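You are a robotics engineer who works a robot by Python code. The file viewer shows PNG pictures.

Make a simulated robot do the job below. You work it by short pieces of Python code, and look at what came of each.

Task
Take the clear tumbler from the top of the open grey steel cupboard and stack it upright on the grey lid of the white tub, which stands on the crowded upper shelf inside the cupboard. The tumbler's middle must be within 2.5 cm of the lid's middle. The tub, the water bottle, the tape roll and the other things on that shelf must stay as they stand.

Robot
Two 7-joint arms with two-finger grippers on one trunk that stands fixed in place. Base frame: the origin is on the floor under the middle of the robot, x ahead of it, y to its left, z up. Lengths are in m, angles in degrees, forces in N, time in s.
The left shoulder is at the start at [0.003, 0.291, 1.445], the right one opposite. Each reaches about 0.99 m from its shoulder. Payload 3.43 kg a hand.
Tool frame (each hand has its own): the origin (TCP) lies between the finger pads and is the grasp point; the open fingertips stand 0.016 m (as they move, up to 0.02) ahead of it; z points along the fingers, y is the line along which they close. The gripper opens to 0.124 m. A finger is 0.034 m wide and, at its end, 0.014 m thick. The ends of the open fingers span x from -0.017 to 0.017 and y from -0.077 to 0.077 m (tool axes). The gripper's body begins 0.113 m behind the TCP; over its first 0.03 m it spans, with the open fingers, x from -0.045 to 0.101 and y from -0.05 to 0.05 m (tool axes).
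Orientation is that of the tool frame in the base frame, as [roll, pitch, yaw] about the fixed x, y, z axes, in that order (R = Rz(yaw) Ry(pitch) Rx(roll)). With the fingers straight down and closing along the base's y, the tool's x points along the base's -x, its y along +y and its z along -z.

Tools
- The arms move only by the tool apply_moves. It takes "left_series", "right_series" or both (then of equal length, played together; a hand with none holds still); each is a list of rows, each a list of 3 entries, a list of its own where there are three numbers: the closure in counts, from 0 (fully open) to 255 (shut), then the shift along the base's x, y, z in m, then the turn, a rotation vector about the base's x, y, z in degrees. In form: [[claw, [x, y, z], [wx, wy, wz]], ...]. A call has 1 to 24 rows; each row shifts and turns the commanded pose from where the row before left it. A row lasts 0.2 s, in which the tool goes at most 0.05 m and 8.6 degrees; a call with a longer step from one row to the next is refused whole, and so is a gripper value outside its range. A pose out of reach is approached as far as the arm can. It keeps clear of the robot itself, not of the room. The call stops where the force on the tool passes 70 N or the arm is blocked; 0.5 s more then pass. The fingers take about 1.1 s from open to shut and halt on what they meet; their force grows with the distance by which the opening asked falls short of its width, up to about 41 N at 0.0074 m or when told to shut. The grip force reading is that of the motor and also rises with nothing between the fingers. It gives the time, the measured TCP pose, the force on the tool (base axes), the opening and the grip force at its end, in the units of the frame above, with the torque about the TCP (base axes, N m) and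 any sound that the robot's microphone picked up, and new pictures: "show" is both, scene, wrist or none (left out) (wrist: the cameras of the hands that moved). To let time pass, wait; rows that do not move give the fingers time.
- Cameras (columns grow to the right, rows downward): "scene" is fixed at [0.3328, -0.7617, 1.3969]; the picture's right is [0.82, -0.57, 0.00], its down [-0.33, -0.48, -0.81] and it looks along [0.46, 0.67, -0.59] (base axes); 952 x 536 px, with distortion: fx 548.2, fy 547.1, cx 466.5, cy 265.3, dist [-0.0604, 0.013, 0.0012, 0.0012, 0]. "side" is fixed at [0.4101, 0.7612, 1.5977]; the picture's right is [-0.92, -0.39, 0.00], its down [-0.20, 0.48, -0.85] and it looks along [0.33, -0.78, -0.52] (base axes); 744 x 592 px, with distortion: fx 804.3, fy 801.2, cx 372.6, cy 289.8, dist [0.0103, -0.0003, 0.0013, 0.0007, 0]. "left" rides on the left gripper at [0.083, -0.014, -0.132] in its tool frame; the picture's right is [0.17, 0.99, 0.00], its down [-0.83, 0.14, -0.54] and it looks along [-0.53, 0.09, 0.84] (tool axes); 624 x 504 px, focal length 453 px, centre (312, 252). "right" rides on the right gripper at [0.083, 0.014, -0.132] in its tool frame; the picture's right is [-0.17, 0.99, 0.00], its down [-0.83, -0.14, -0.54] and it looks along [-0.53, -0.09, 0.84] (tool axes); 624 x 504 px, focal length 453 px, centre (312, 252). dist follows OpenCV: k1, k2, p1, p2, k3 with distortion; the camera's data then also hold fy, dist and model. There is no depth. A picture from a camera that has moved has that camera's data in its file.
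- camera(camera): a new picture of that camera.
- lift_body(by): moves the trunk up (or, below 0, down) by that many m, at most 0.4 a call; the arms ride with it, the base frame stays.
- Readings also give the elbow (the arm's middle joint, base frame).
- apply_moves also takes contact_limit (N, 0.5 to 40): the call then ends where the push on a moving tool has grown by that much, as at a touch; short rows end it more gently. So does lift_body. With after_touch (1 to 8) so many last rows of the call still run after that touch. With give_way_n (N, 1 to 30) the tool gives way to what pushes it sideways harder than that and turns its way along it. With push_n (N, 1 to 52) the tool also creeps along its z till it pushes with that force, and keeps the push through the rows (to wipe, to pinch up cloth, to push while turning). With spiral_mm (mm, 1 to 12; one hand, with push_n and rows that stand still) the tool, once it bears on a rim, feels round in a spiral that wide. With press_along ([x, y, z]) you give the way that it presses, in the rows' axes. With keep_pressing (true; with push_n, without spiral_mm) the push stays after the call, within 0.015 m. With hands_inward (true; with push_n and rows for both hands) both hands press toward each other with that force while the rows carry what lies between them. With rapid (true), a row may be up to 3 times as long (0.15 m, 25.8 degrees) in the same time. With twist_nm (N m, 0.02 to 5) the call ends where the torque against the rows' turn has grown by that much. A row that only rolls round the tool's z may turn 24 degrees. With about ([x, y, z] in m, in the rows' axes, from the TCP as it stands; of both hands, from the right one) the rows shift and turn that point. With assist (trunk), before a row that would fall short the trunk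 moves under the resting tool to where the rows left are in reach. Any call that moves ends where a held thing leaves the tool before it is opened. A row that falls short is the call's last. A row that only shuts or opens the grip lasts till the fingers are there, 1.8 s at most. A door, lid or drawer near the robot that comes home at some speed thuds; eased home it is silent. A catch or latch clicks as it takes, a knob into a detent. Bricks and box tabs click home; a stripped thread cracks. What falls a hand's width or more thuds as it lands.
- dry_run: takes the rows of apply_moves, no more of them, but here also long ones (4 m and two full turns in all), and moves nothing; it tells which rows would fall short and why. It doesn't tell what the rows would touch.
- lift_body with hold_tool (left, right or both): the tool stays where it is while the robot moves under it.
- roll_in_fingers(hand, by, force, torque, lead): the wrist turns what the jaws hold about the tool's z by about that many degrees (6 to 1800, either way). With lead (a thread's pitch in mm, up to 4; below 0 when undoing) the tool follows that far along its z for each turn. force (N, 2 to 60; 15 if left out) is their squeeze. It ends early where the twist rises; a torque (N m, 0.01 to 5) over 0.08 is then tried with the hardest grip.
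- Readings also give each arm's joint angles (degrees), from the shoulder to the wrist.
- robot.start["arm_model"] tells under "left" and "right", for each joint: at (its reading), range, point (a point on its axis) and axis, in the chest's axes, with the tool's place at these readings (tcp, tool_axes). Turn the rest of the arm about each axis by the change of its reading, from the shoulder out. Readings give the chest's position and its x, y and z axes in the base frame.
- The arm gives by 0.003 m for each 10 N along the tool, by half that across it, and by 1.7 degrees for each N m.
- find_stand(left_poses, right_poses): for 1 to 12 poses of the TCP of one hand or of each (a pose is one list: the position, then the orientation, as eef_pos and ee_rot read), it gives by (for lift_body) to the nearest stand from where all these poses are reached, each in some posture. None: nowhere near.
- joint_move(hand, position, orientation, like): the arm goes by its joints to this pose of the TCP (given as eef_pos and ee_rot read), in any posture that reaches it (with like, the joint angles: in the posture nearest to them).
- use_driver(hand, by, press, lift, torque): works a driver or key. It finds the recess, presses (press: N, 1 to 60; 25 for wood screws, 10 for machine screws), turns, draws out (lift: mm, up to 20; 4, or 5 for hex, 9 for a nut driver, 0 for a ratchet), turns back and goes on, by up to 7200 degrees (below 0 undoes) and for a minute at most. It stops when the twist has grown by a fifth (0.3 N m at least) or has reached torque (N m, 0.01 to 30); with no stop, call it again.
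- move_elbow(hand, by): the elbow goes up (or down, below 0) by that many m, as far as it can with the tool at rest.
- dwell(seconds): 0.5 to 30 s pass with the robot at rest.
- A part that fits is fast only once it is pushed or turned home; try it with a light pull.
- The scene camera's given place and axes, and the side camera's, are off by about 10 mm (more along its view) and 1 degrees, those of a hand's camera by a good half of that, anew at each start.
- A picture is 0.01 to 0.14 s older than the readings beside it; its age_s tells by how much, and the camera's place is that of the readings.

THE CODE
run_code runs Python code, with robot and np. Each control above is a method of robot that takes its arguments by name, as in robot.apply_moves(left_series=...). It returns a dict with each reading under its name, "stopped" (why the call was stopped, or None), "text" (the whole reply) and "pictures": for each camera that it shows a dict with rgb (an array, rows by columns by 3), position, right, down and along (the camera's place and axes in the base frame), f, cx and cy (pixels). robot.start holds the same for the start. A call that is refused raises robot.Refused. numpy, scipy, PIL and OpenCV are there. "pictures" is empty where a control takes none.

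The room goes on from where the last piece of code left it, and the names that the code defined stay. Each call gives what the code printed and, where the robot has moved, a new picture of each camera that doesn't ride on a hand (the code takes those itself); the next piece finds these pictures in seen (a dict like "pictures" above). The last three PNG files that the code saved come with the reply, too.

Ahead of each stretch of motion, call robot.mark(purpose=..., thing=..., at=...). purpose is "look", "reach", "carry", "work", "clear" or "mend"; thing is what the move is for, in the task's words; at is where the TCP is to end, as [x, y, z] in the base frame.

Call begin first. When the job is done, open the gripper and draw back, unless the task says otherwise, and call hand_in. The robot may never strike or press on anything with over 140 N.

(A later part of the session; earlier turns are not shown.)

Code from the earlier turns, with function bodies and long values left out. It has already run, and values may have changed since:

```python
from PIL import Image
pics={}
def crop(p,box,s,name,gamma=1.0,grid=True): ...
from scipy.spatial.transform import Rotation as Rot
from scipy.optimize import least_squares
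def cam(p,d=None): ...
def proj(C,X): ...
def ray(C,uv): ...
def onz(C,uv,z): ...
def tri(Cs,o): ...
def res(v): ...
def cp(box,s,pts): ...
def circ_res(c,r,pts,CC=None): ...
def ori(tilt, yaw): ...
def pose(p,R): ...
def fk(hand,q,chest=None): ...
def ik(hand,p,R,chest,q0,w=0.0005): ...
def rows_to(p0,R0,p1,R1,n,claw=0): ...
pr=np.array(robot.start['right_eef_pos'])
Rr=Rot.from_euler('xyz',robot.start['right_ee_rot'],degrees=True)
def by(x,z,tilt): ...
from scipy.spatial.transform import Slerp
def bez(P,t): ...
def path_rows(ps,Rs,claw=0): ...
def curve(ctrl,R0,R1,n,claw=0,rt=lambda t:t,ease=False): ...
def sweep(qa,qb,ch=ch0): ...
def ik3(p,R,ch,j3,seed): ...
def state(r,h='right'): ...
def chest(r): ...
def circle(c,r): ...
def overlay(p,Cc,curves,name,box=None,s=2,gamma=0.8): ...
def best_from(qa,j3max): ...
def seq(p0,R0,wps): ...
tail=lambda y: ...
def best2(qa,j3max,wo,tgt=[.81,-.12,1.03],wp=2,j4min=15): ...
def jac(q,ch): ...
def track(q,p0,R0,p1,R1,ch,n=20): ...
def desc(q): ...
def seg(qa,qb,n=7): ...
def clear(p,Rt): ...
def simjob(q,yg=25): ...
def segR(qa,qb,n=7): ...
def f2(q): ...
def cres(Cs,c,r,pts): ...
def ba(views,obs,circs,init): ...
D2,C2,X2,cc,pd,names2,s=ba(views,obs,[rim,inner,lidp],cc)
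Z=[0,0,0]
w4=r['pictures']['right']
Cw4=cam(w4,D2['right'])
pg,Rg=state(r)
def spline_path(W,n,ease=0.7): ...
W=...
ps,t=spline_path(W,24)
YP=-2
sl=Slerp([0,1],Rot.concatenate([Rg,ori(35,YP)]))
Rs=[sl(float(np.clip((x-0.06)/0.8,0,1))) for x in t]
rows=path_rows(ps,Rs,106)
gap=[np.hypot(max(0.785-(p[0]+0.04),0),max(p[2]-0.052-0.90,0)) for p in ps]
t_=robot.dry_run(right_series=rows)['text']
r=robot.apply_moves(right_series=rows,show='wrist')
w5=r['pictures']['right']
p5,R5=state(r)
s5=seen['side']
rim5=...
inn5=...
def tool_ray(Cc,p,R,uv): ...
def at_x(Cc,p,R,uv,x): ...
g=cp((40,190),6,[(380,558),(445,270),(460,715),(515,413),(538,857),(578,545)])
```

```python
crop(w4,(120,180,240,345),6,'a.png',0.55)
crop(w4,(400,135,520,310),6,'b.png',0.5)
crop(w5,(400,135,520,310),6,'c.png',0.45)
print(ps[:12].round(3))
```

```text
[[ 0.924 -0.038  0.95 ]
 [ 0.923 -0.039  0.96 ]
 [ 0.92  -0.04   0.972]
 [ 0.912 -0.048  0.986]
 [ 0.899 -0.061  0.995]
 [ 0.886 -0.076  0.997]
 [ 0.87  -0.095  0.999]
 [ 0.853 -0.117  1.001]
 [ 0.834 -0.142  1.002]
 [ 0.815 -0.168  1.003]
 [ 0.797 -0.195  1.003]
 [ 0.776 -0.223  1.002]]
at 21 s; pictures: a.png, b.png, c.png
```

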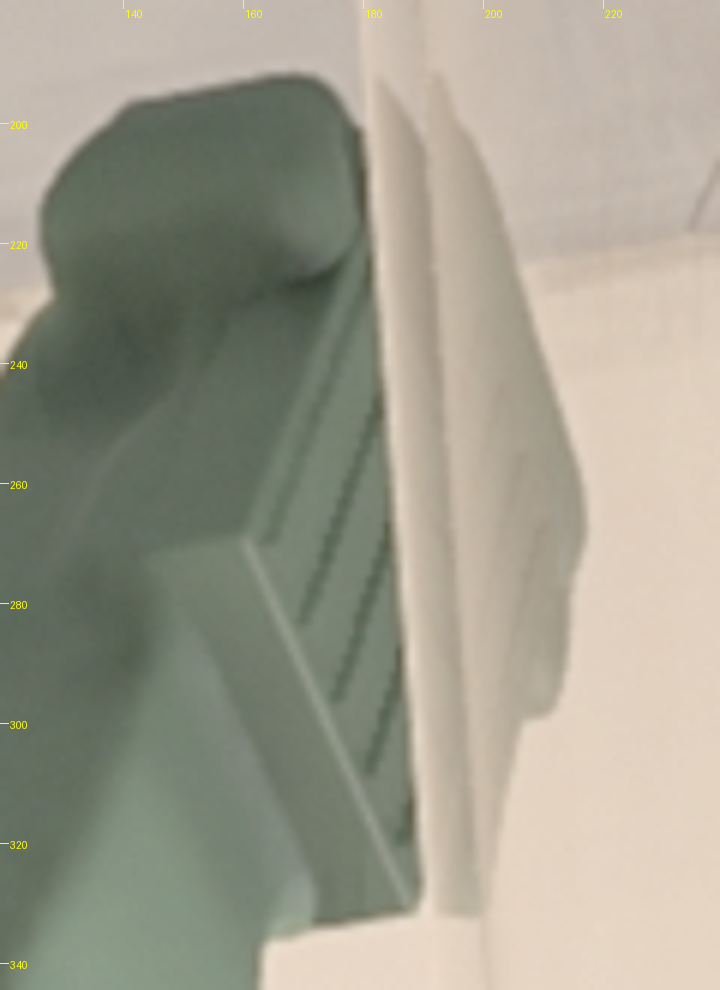

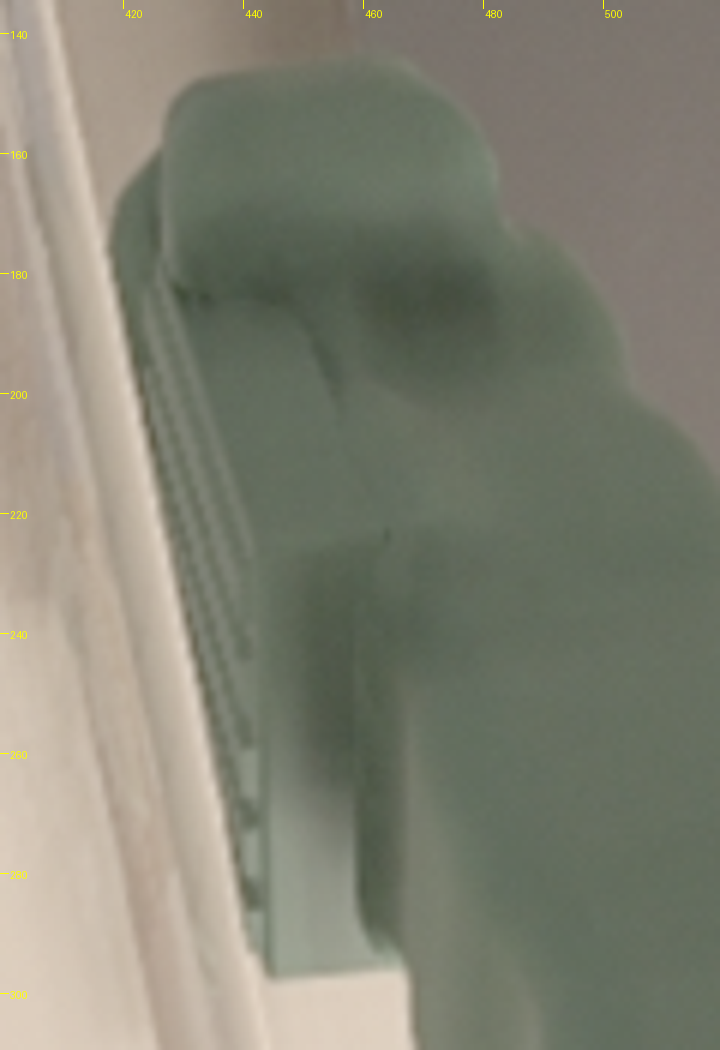

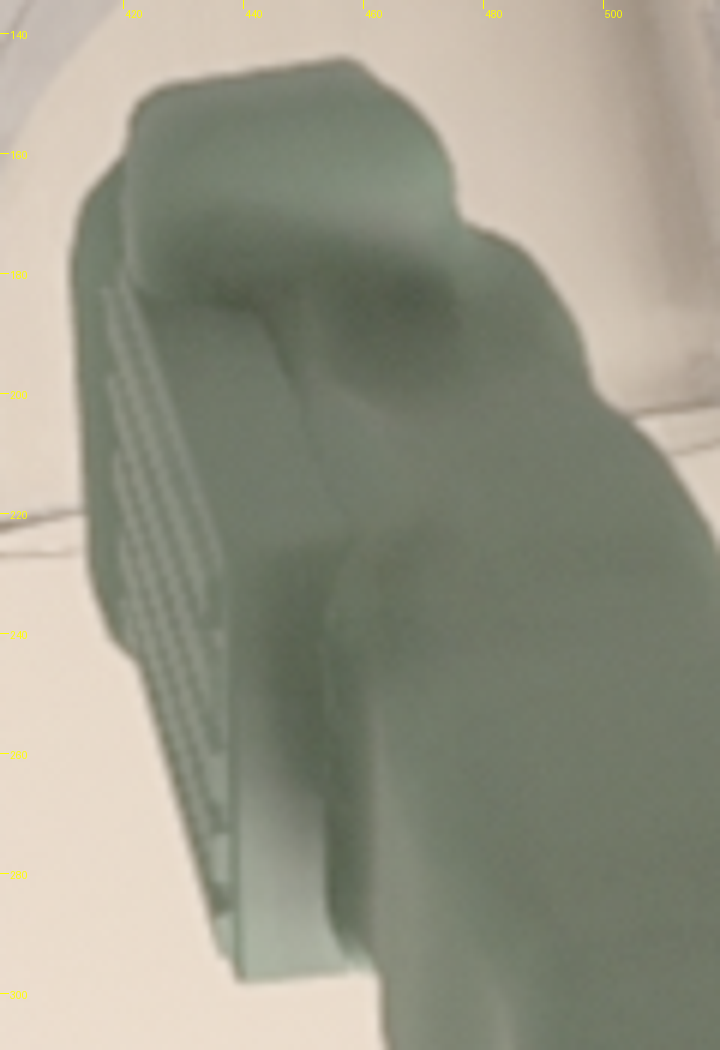

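```python
def pad(Cc,p,R,L):
    for uv,x in L: print('  ',x,at_x(Cc,p,R,uv,x).round(4))
print('w4 (0.0762)');pad(Cw4,pg,Rg,[((160.3,269),.012),((189.7,331),-.012),((443.5,226.5),.012),((443.7,297.2),-.012),((423.5,183),.009)])
print('w5 (0.0718)');pad(C2['w5'],p5,R5,[((165.2,268.4),.012),((193.4,330.6),-.012),((438,227),.012),((438.6,297.7),-.012),((417.5,183),.009)])
# silhouette of the glass in w4: distance of the rays from the fitted axis
for uv in [(174,100),(179.5,185),(184,250),(189.5,330),(198,400),(397,80),(405.5,135),(421,195),(443,300),(453.5,360)]:
    d=ray(Cw4,uv);c=Cw4['c'];a=np.array([.9252,-.0392]);dh=d[:2]/np.linalg.norm(d[:2]);v=a-c[:2]
    s_=v@dh;print(uv,'r',round(float(dh[0]*v[1]-dh[1]*v[0]),4),'z',round(c[2]+s_*d[2]/np.linalg.norm(d[:2]),4))
print(Rg.inv().apply(np.array([.9252,-.0392,pg[2]])-pg).round(4))
```

```text
w4 (0.0762)
   0.012 [ 0.012  -0.0412 -0.0168]
   -0.012 [-0.012  -0.0406 -0.017 ]
   0.012 [ 0.012   0.0376 -0.0166]
   -0.012 [-0.012   0.0371 -0.017 ]
   0.009 [0.009  0.0388 0.0164]
w5 (0.0718)
   0.012 [ 0.012  -0.0396 -0.0158]
   -0.012 [-0.012  -0.0391 -0.0164]
   0.012 [ 0.012   0.0374 -0.0156]
   -0.012 [-0.012   0.0367 -0.0164]
   0.009 [0.009  0.0381 0.0182]
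(174, 100) r 0.0348 z 0.8991
(179.5, 185) r 0.0365 z 0.9255
(184, 250) r 0.0377 z 0.9453
(189.5, 330) r 0.0392 z 0.969
(198, 400) r 0.0394 z 0.9895
(397, 80) r -0.0358 z 0.9028
(405.5, 135) r -0.0358 z 0.92
(421, 195) r -0.0376 z 0.939
(443, 300) r -0.0392 z 0.971
(453.5, 360) r -0.0395 z 0.9888
[-0.0006 -0.0016  0.0009]
at 21 s; pictures: none, as the robot has not moved
```

```python
TC=np.array([0.9152,-0.0550]);YG=27;RG=ori(35,YG);hd=np.array([np.cos(np.radians(YG)),np.sin(np.radians(YG)),0])
TG=np.r_[TC,0.9445]+0.004*hd
ctrl=[p5,TG-0.125*hd+[0,0,0.045],TG-0.06*hd+[0,0,0.018],TG]
n=10;ts=np.linspace(0,1,n+1);ts=0.5*ts+0.5*(3*ts**2-2*ts**3)
sl=Slerp([0,1],Rot.concatenate([R5,RG]))
ps=[bez(ctrl,t) for t in ts];Rs=[sl(min(1,t*1.6)) for t in ts]
fp=np.array([[x,y,z] for x in (-.017,.017) for y in (-.077,-.06,.06,.077) for z in (.02,0,-.02,-.06)])
print([round(float((np.linalg.norm((R.apply(fp)+p)[:,:2]-TC,axis=1)).min()-0.04),3) for p,R in zip(ps,Rs)])
rows=path_rows(ps,Rs,0)
t_=robot.dry_run(right_series=rows)['text'];print(t_);assert t_.startswith('every')
robot.mark(purpose='mend',thing='clear tumbler',at=TG.tolist())
r=robot.apply_moves(right_series=rows,show='wrist');print(r['text'])
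w6=r['pictures']['right'];Cw6=cam(w6,D2['right'])
overlay(w6,Cw6,[circle(np.r_[TC,cc[0,2]],cc[0,3])[::3],circle(np.r_[TC,cc[1,2]],cc[1,3])[::3]],'a.png')
```

```text
[0.056, 0.055, 0.053, 0.049, 0.043, 0.036, 0.028, 0.021, 0.02, 0.02, 0.02]
every row is in reach
time_s: 23.1
left_eef_pos: [0.546, 0.0971, 1.1289]
left_ee_rot: [-180.0, 0.0, -179.9]
left_contact_force: [-0.3, 0.5, -0.9]
left_torque: [0.02, 0.01, 0.0]
left_grip_width: 0.124
left_finger_force: 0.0
left_joint angles: [152.2, 13.3, -102.1, 93.8, -83.9, 30.7, 168.7]
left_elbow: [0.4132, 0.3491, 1.4512]
right_eef_pos: [0.9205, -0.0542, 0.9438]
right_ee_rot: [179.8, 55.0, -153.3]
right_contact_force: [-1.4, 0.2, 0.1]
right_torque: [0.01, 0.01, 0.02]
right_grip_width: 0.124
right_finger_force: 0.1
right_joint angles: [91.1, 5.4, -41.4, 47.9, -30.9, -31.6, 46.9]
right_elbow: [0.4293, -0.31, 1.0888]
right joints allow a turn about the tool's z of: [130.0, -310.0]
trunk travel left (down, up): [-0.411, 0.18]
chest position: [0.0673, -0.0003, 1.2646]
chest axes: [[0.8642, 0.0, -0.5031], [0.0, 1.0, 0.0], [0.5031, 0.0, 0.8642]]
at 23 s; pictures: scene, side, a.png
```

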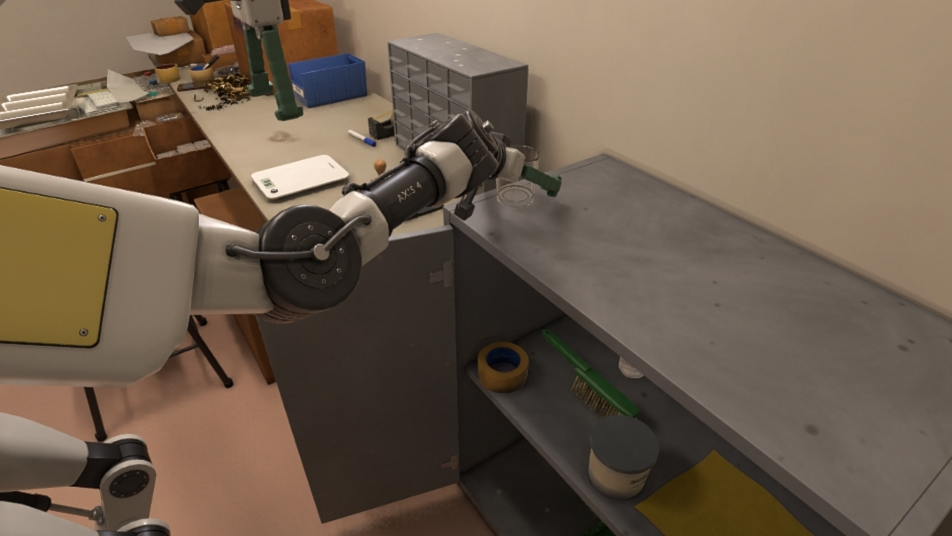

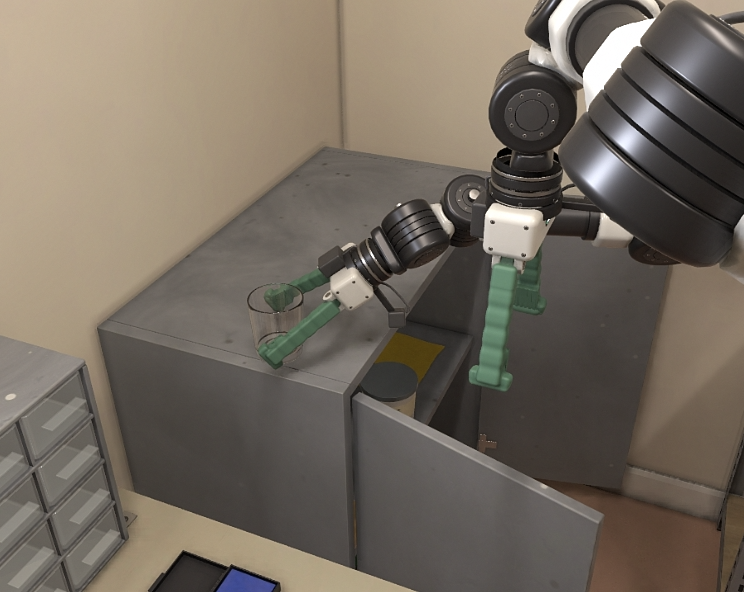

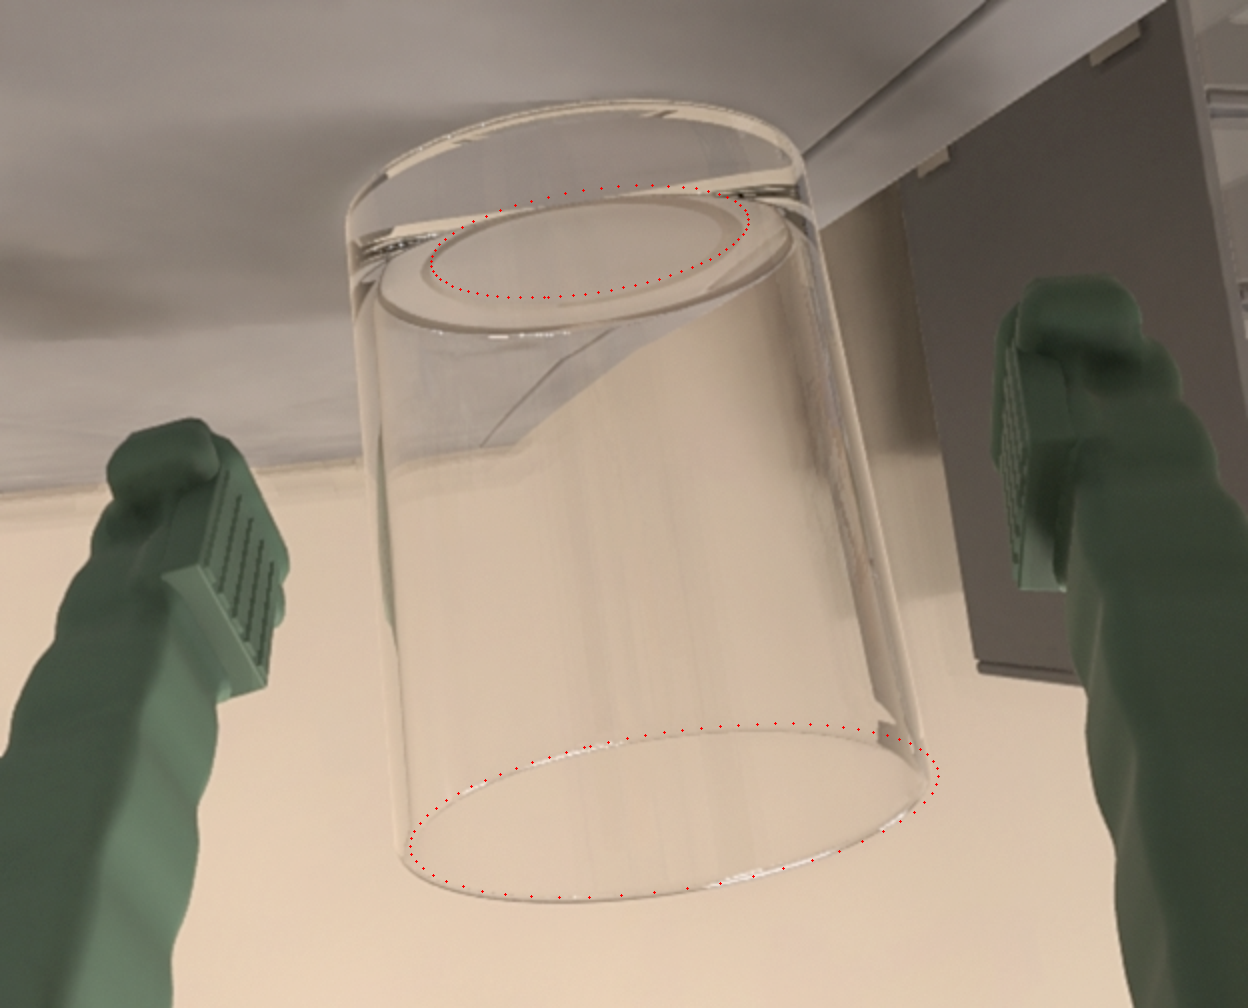

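```python
G=150
def brief(r,h='right'):
    print({k:r[k] for k in r if k.startswith(h+'_') or k in('stopped','time_s')});print([l for l in r['text'].split('\n') if 'sound' in l or 'heard' in l or 'short' in l])
r=robot.apply_moves(right_series=[[G,Z,Z]],show='wrist');brief(r)
w7=r['pictures']['right'];pg,Rg=state(r)
if r['right_finger_force']>30 and 0.068<r['right_grip_width']<0.08:
    robot.mark(purpose='carry',thing='clear tumbler',at=[0.889,-0.422,0.629])
    r=robot.apply_moves(right_series=[[G,[0,0,d],Z] for d in (0.004,0.007,0.008,0.006)],show='wrist');brief(r)
    w8=r['pictures']['right']
    Image.fromarray(np.hstack([w7['rgb'],w8['rgb']])).save('a.png')
```

```text
{'stopped': None, 'time_s': 24.0, 'right_eef_pos': [0.9206, -0.0544, 0.9434], 'right_ee_rot': [179.8, 55.0, -153.3], 'right_contact_force': [1.6, 0.1, 0.0], 'right_mean force': [0.31, 0.13, 0.16], 'right_torque': [-0.04, 0.0, 0.02], 'right_grip_width': 0.0768, 'right_finger_force': 40.2, 'right_joint angles': [91.0, 5.4, -41.4, 47.9, -30.8, -31.5, 46.8], 'right_elbow': [0.4293, -0.31, 1.0888]}
[]
{'stopped': None, 'time_s': 25.2, 'right_eef_pos': [0.9187, -0.0541, 0.9702], 'right_ee_rot': [179.8, 55.0, -153.3], 'right_contact_force': [0.9, -0.4, -2.5], 'right_torque': [0.02, -0.02, -0.01], 'right_grip_width': 0.0768, 'right_finger_force': 41.5, 'right_joint angles': [92.7, 6.2, -41.5, 50.3, -33.7, -33.4, 50.0], 'right_elbow': [0.436, -0.3113, 1.0976]}
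[]
at 25 s; pictures: scene, side, a.png
```

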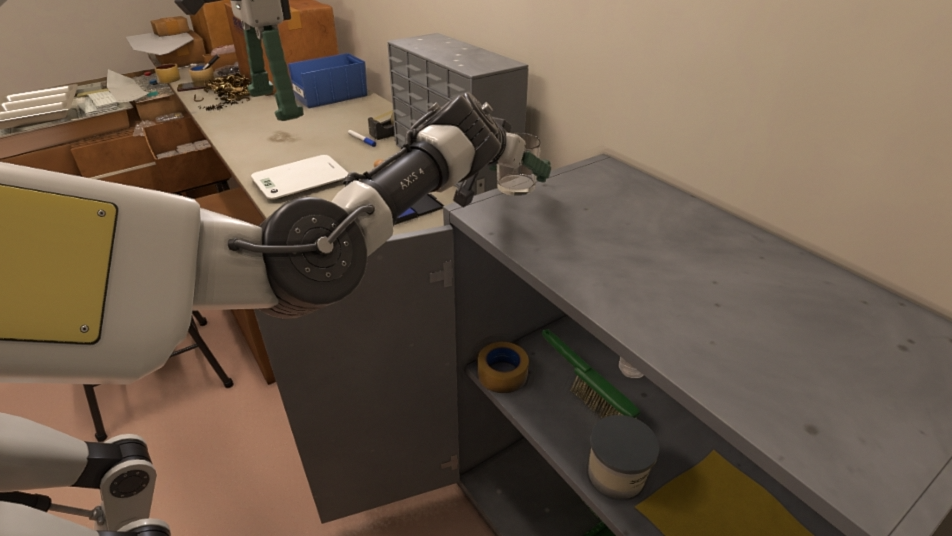

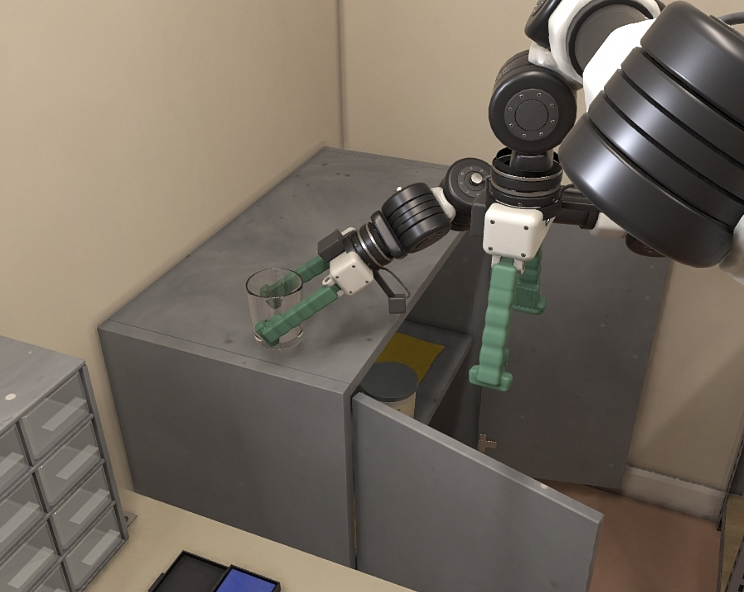

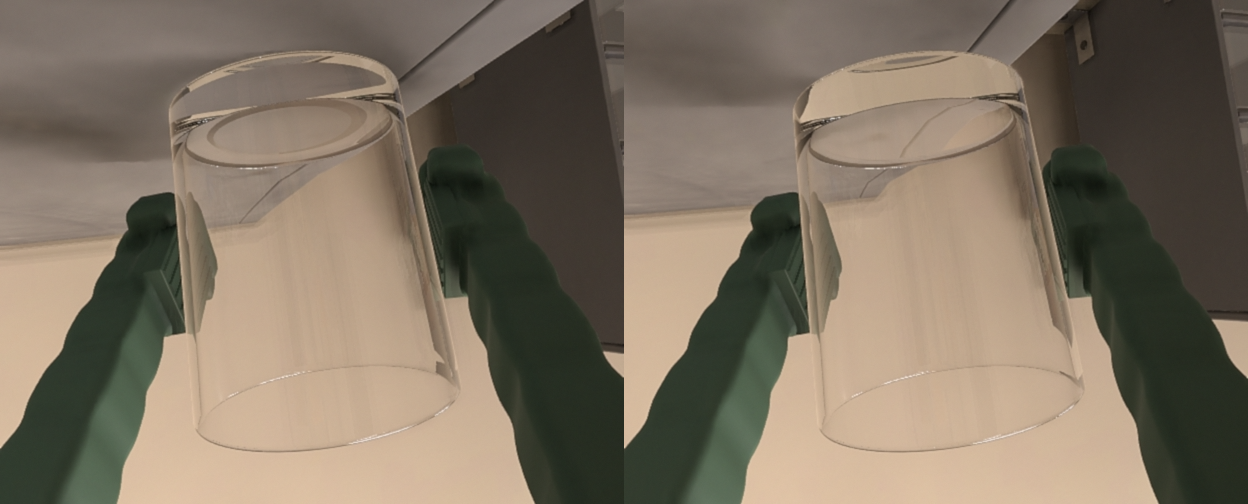

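```python
p8,R8=state(r)
W=[p8,p8+[-0.018,-0.02,0.018],[0.80,-0.20,0.995],[0.718,-0.315,0.978],[0.702,-0.385,0.90],[0.702,-0.413,0.80]]
ps,t=spline_path(W,24,0.8)
sl=Slerp([0,1],Rot.concatenate([R8,ori(35,YP)]));Rs=[sl(float(np.clip(x/0.85,0,1))) for x in t]
rows=path_rows(ps,Rs,G)
gap=[np.hypot(max(0.785-(p[0]+0.036),0),max(p[2]-0.046-0.90,0)) for p in ps];print(np.round(gap,3))
t_=robot.dry_run(right_series=rows)['text'];print(t_)
assert t_.startswith('every') and min(gap[2:])>0.028
robot.mark(purpose='carry',thing='clear tumbler',at=[0.889,-0.422,0.629])
r=robot.apply_moves(right_series=rows,show='wrist');print(r['text'])
w9=r['pictures']['right'];Image.fromarray(w9['rgb']).resize((1248,1008),Image.LANCZOS).save('a.png')
```

```text
[0.024 0.029 0.036 0.042 0.044 0.045 0.047 0.048 0.049 0.049 0.049 0.047 0.043 0.043 0.045 0.042 0.043 0.046 0.047 0.047 0.047 0.047 0.047 0.047 0.047]
every row is in reach
time_s: 27.9
left_eef_pos: [0.5486, 0.0985, 1.1283]
left_ee_rot: [-180.0, 0.0, -179.9]
left_contact_force: [0.8, -0.5, 0.4]
left_torque: [-0.05, 0.04, 0.01]
left_grip_width: 0.124
left_finger_force: 0.1
left_joint angles: [152.2, 13.4, -102.0, 93.8, -83.9, 30.7, 168.8]
left_elbow: [0.412, 0.3498, 1.451]
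right_eef_pos: [0.7963, -0.2016, 0.9961]
right_ee_rot: [-179.7, 55.2, -164.6]
right_contact_force: [0.0, -0.4, -2.6]
right_torque: [0.02, 0.03, -0.02]
right_grip_width: 0.0768
right_finger_force: 40.9
right_joint angles: [74.6, 25.4, -28.4, 95.0, -51.0, -54.5, 73.0]
right_elbow: [0.3544, -0.4428, 1.0217]
right joints allow a turn about the tool's z of: [160.0, -310.0]
the right upper arm leant on something, up to 44 N
trunk travel left (down, up): [-0.411, 0.18]
chest position: [0.0674, 0.001, 1.2656]
chest axes: [[0.8638, -0.0004, -0.5038], [0.0001, 1.0, -0.0006], [0.5038, 0.0005, 0.8638]]
stops so far: 1
stopped in row 11 (right hand): the arm was blocked (upper arm on something outside); the commanded pose is now the measured one
at 28 s; pictures: scene, side, a.png
```

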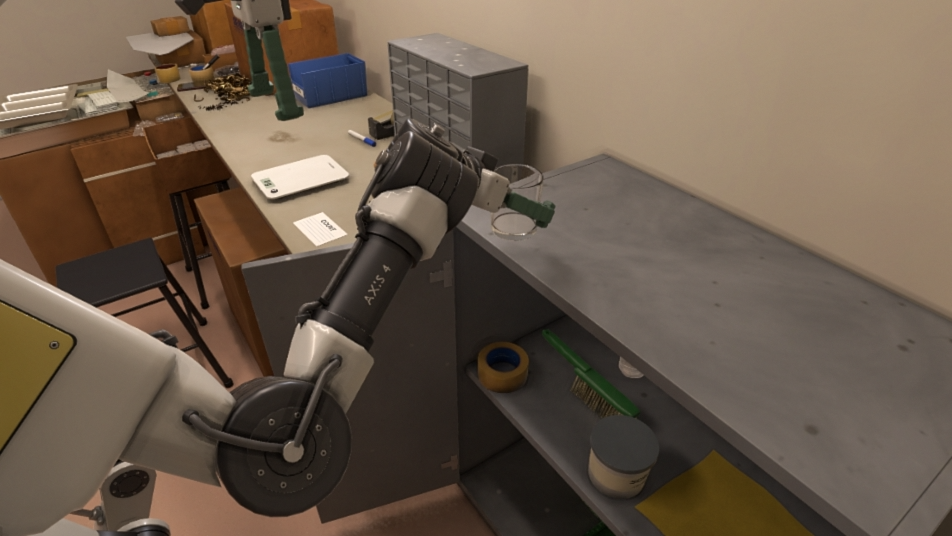

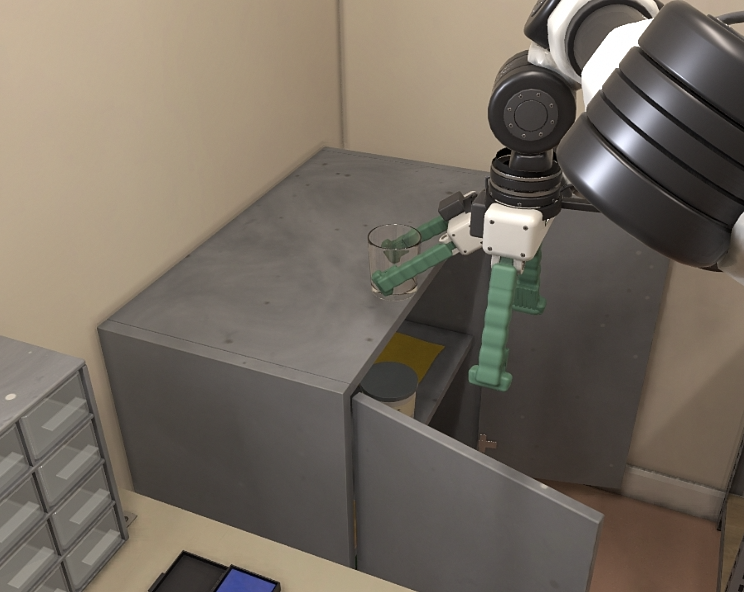

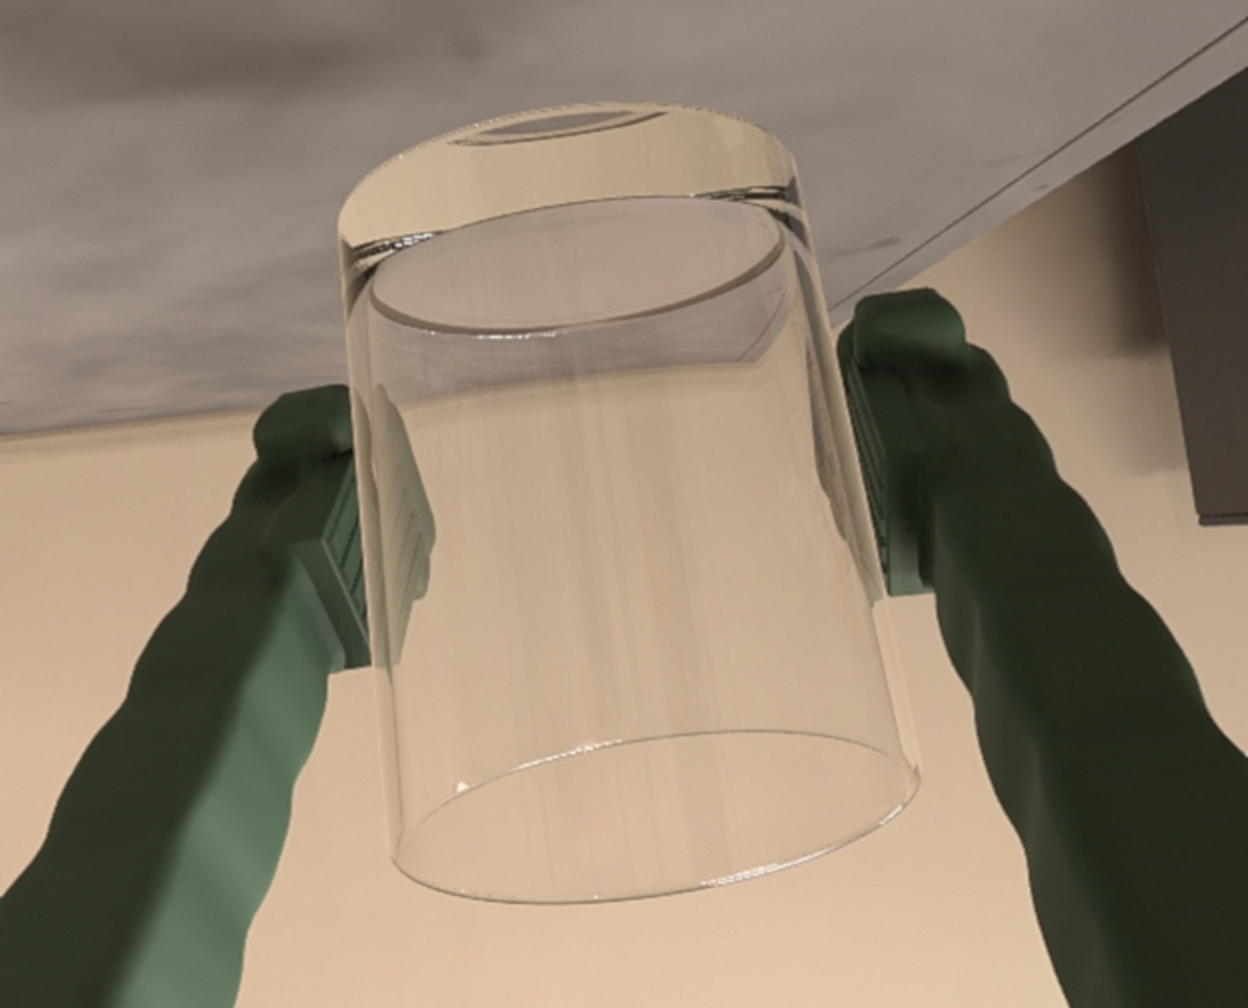

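```python
p9,R9=state(r);q9=np.array(r['right_joint angles']);ch9=chest(r)
crop(pics['side'],(660,380,744,592),6,'a.png',0.7)
crop(seen['side'],(620,200,744,592),3,'b.png',0.7)
crop(seen['scene'],(0,240,380,536),3,'c.png',0.8)
print(fk('right',q9,ch9)[0].round(3));print(ps[7:14].round(3))
print('foot',onz(C2['side'],(718,530),0).round(3),'skirting',onz(C2['side'],(625,494),0).round(3),onz(C2['side'],(715,522),0).round(3))
```

```text
[[ 0.085 -0.215  1.256]
 [ 0.085 -0.29   1.256]
 [ 0.158 -0.34   1.181]
 [ 0.352 -0.441  1.022]
 [ 0.571 -0.326  1.147]
 [ 0.602 -0.253  1.136]
 [ 0.646 -0.241  1.104]
 [ 0.797 -0.201  0.996]]
[[ 0.845 -0.141  0.994]
 [ 0.827 -0.164  0.995]
 [ 0.809 -0.188  0.995]
 [ 0.79  -0.213  0.995]
 [ 0.769 -0.239  0.993]
 [ 0.747 -0.265  0.989]
 [ 0.729 -0.291  0.984]]
foot [ 0.168 -0.855  0.   ] skirting [ 0.4   -0.889  0.   ] [ 0.177 -0.88   0.   ]
at 28 s; pictures: a.png, b.png, c.png
```

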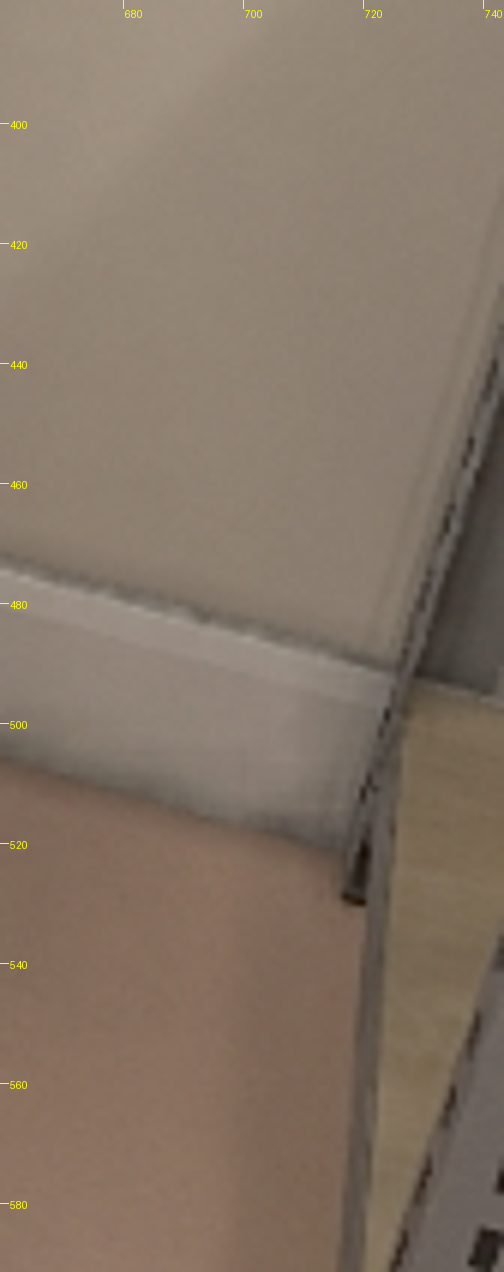

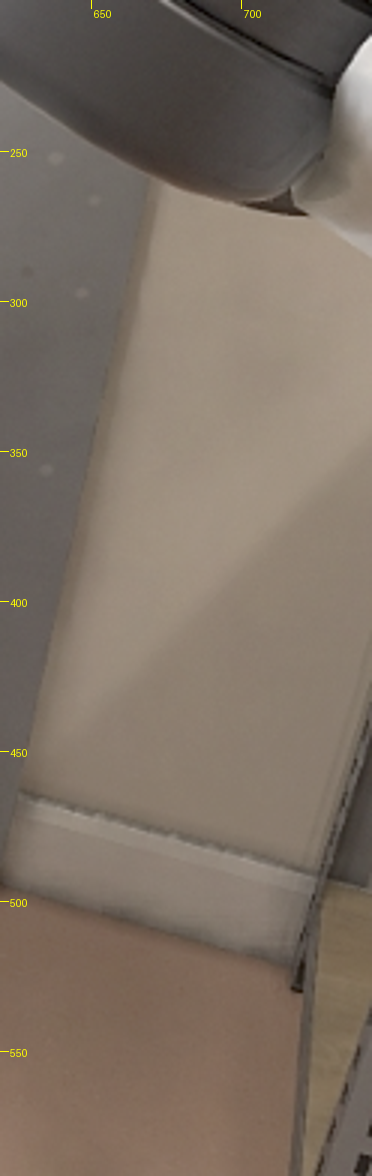

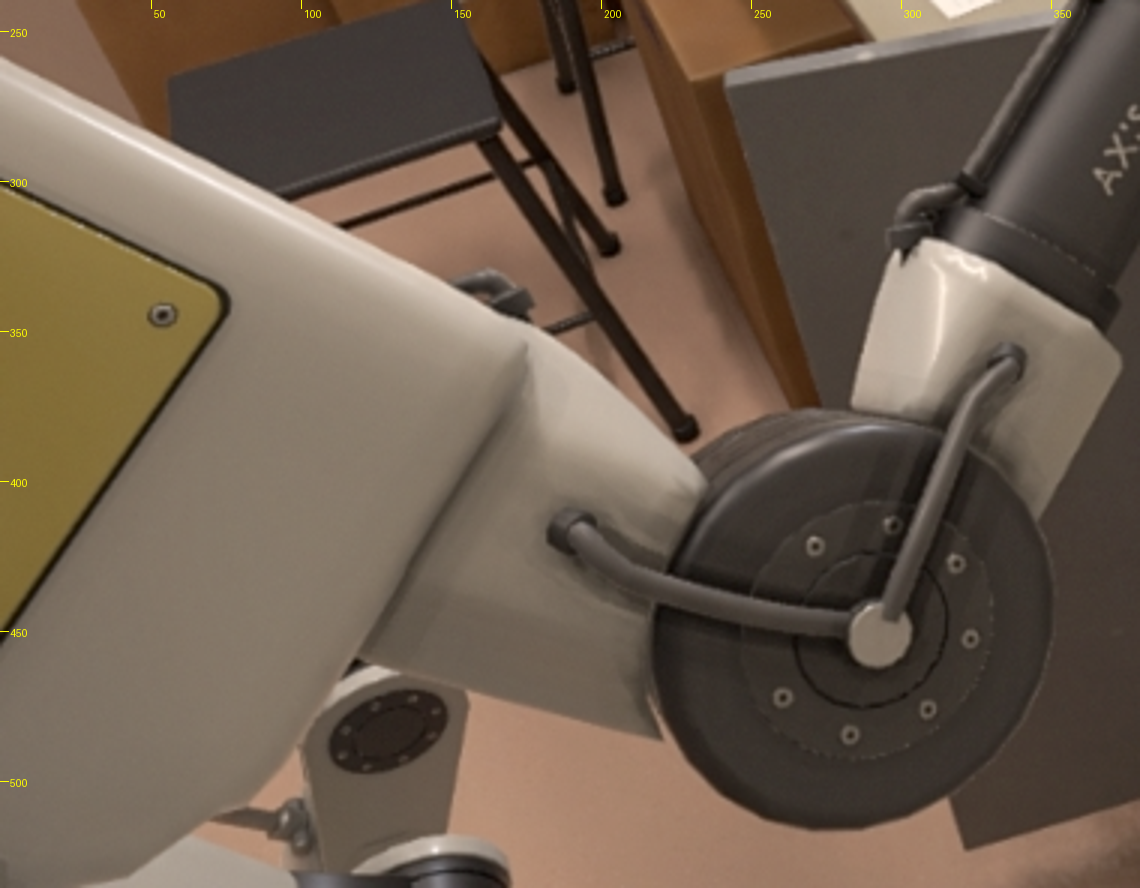

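```python
def onx(Cc,uv,x):
    d=ray(Cc,uv);return Cc['c']+d*(x-Cc['c'][0])/d[0]
for x in (0.155,0.168,0.18):
    print(x,'post',[onx(C2['side'],uv,x).round(3) for uv in ((724.3,591),(743,535))],'back',[onx(C2['side'],uv,x).round(3) for uv in ((716.5,529),(743,430))],'shelf edge',[onx(C2['side'],uv,x).round(3) for uv in ((723,520),(716.5,591))])
# min-norm model against what the arm did
def track_path(q,ps,Rs,ch,Wt=None,sub=2):
    Wt=np.ones(7) if Wt is None else Wt;L=[]
    for i in range(len(ps)):
        for _ in range(sub+1):
            p,Rt,J=jac(q,ch);e=np.r_[ps[i]-p,Rot.from_matrix(Rs[i].as_matrix()@Rt.T).as_rotvec()]
            q=q+Wt*(np.linalg.pinv(J*Wt)@e)
        L.append(q)
    return np.array(L)
def lin(p0,R0,p1,R1,n=12):
    sl=Slerp([0,1],Rot.concatenate([R0,R1]));ts=np.linspace(0,1,n+1)[1:]
    return [np.array(p0)+(np.array(p1)-p0)*t for t in ts],[sl(t) for t in ts]
Q=[[83.2,15.9,-31.2,89.3,-58.7,-53.6,74.8],[92.7,3.2,-43.4,45.3,-28.9,-32.5,48.5],[78.9,20.8,-31.5,88.6,-48.6,-54.6,70.7],[91.1,5.4,-41.4,47.9,-30.9,-31.6,46.9],[74.6,25.4,-28.4,95.0,-51.0,-54.5,73.0]]
Q=np.array(Q)
def PR(q,ch): P,Rt=fk('right',q,ch);return P[-1],Rot.from_matrix(Rt)
for a,b in zip(Q[:-1],Q[1:]):
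    print(track_path(a,*lin(*PR(a,ch9),*PR(b,ch9)),ch9)[-1].round(1),b)
```

```text
0.155 post [array([ 0.155, -0.617,  0.058]), array([ 0.155, -0.622,  0.236])] back [array([ 0.155, -0.97 , -0.112]), array([ 0.155, -1.044,  0.182])] shelf edge [array([ 0.155, -0.916, -0.021]), array([ 0.155, -0.701, -0.043])]
0.168 post [array([ 0.168, -0.547,  0.136]), array([ 0.168, -0.552,  0.305])] back [array([ 0.168, -0.883, -0.026]), array([ 0.168, -0.953,  0.253])] shelf edge [array([ 0.168, -0.832,  0.061]), array([ 0.168, -0.627,  0.039])]
0.18 post [array([ 0.18 , -0.483,  0.207]), array([ 0.18 , -0.488,  0.368])] back [array([ 0.18 , -0.803,  0.054]), array([ 0.18 , -0.869,  0.319])] shelf edge [array([ 0.18 , -0.754,  0.136]), array([ 0.18 , -0.559,  0.115])]
[ 93.    3.4 -44.4  45.3 -29.  -32.1  49.5] [ 92.7   3.2 -43.4  45.3 -28.9 -32.5  48.5]
[ 78.4  20.3 -30.5  88.6 -48.6 -55.1  69.7] [ 78.9  20.8 -31.5  88.6 -48.6 -54.6  70.7]
[ 91.7   5.8 -43.1  47.9 -31.  -30.8  48.6] [ 91.1   5.4 -41.4  47.9 -30.9 -31.6  46.9]
[ 74.   24.7 -27.2  95.  -51.2 -55.   71.9] [ 74.6  25.4 -28.4  95.  -51.  -54.5  73. ]
at 28 s; pictures: none, as the robot has not moved
```

```python
RX,RY=0.185,-0.475
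def rackd(P):
    pts=np.vstack([P[1]+(P[3]-P[1])*t for t in np.linspace(0,1,15)]+[P[3]+(P[4]-P[3])*t for t in np.linspace(0,1,5)])
    return np.hypot(np.maximum(pts[:,0]-RX,0),np.maximum(pts[:,1]-RY,0)).min()
print('now',rackd(fk('right',q9,ch9)[0]).round(3))
def chest_at(sx,sz,pitch):
    a=np.radians(pitch);A=np.array([[np.cos(a),0,-np.sin(a)],[0,1,0],[np.sin(a),0,np.cos(a)]])
    return (np.array([sx,0,sz])-0.02*A[0],A)
chL=chest_at(0.104,1.146,38)
LID=np.array([0.889,-0.422,0.629])
def report(nm,A,ch):
    Ps=[fk('right',q,ch)[0] for q in A]
    return f"{nm}: q {A[-1].round(0)} elbow {Ps[-1][3].round(2)} rack {min(rackd(P) for P in Ps):.3f} j2min {A[:,1].min():.0f} |j5| {np.abs(A[:,4]).max():.0f} j6 {A[:,5].min():.0f} j4 {A[:,3].max():.0f}"
def plan(q,yd,yawd,yawp,zd=0.80,xd=0.705,verbose=True):
    W=[p9,[0.74,(p9[1]+yd)/2*0.5+0.5*p9[1],0.99],[xd+0.003,(p9[1]+yd)/2,0.93],[xd,yd,zd]]
    ps,t=spline_path(W,16,0.8);sl=Slerp([0,1],Rot.concatenate([R9,ori(35,yawd)]));Rs=[sl(float(np.clip(x/0.7,0,1))) for x in t]
    A=track_path(q,ps,Rs,ch9);out=[report('down',A,ch9)]
    pl_=np.array([xd,yd,zd-0.11]);q=A[-1]
    for s_ in np.linspace(0,1,5)[1:]:
        chs=chest_at(0.085+0.019*s_,1.256-0.11*s_,30.2+7.8*s_);q=track_path(q,[ps[-1]-[0,0,0.11*s_]],[Rs[-1]],chs)[-1]
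    out.append(report('lift',q[None],chL))
    A=track_path(q,*lin(pl_,Rs[-1],LID+[0,0,.03],ori(35,yawp)),chL);out.append(report('in',A,chL))
    if verbose: print((yd,yawd,yawp),*out,sep='\n   ')
    return ps,Rs
for yd,yawd,yawp in ((-0.22,15,0),(-0.22,0,-10),(-0.25,-10,-15),(-0.28,-15,-15),(-0.30,-25,-20),(-0.2,-20,-20)):
    plan(q9,yd,yawd,yawp)
```

```text
now 0.112
(-0.22, 15, 0)
   down: q [ 51.  33. -40.  99. -11. -43.  49.] elbow [ 0.23 -0.48  0.95] rack 0.028 j2min 25 |j5| 59 j6 -58 j4 111
   lift: q [ 56.  34. -39. 102.  -9. -44.  48.] elbow [ 0.23 -0.49  0.84] rack 0.030 j2min 34 |j5| 9 j6 -44 j4 102
   in: q [ 77.  27. -33.  52. -14. -23.  46.] elbow [ 0.35 -0.45  0.89] rack 0.034 j2min 27 |j5| 14 j6 -43 j4 99
(-0.22, 0, -10)
   down: q [ 68.  37. -71.  99.  10. -58.  66.] elbow [ 0.29 -0.5   1.  ] rack 0.058 j2min 25 |j5| 57 j6 -68 j4 112
   lift: q [ 73.  38. -71. 102.  15. -60.  62.] elbow [ 0.3  -0.5   0.89] rack 0.065 j2min 38 |j5| 15 j6 -60 j4 102
   in: q [ 84.  31. -57.  54.  -6. -30.  69.] elbow [ 0.36 -0.46  0.92] rack 0.064 j2min 31 |j5| 11 j6 -58 j4 100
(-0.25, -10, -15)
   down: q [ 81.  39. -88.  98.   8. -68.  87.] elbow [ 0.33 -0.5   1.05] rack 0.066 j2min 25 |j5| 57 j6 -75 j4 112
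   lift: q [ 88.  40. -90. 101.  13. -70.  84.] elbow [ 0.35 -0.51  0.94] rack 0.082 j2min 40 |j5| 13 j6 -70 j4 101
   in: q [ 92.  32. -75.  53.  -6. -35.  87.] elbow [ 0.39 -0.47  0.95] rack 0.078 j2min 32 |j5| 10 j6 -67 j4 99
(-0.28, -15, -15)
   down: q [ 83.  40. -90.  98.   3. -70.  96.] elbow [ 0.34 -0.51  1.07] rack 0.065 j2min 25 |j5| 57 j6 -79 j4 112
   lift: q [ 91.  41. -93. 101.   7. -72.  94.] elbow [ 0.35 -0.52  0.96] rack 0.081 j2min 41 |j5| 7 j6 -72 j4 101
   in: q [ 94.  32. -81.  53.  -6. -34.  93.] elbow [ 0.39 -0.47  0.96] rack 0.078 j2min 32 |j5| 6 j6 -69 j4 99
(-0.3, -25, -20)
   down: q [ 85.  37. -88.  95. -14. -78. 116.] elbow [ 0.35 -0.5   1.07] rack 0.076 j2min 25 |j5| 55 j6 -87 j4 111
   lift: q [ 92.  39. -89.  99. -12. -80. 116.] elbow [ 0.36 -0.51  0.96] rack 0.091 j2min 39 |j5| 12 j6 -80 j4 99
   in: q [100.  30. -92.  52. -10. -38. 107.] elbow [ 0.41 -0.46  0.98] rack 0.091 j2min 30 |j5| 12 j6 -77 j4 96
(-0.2, -20, -20)
   down: q [ 86.  27. -89.  92. -15. -81. 115.] elbow [ 0.38 -0.44  1.05] rack 0.095 j2min 23 |j5| 54 j6 -88 j4 110
   lift: q [ 93.  28. -90.  96. -14. -84. 115.] elbow [ 0.39 -0.44  0.94] rack 0.125 j2min 28 |j5| 14 j6 -84 j4 96
   in: q [100.  30. -93.  52. -10. -38. 109.] elbow [ 0.41 -0.46  0.98] rack 0.112 j2min 30 |j5| 14 j6 -80 j4 94
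at 28 s; pictures: none, as the robot has not moved
```

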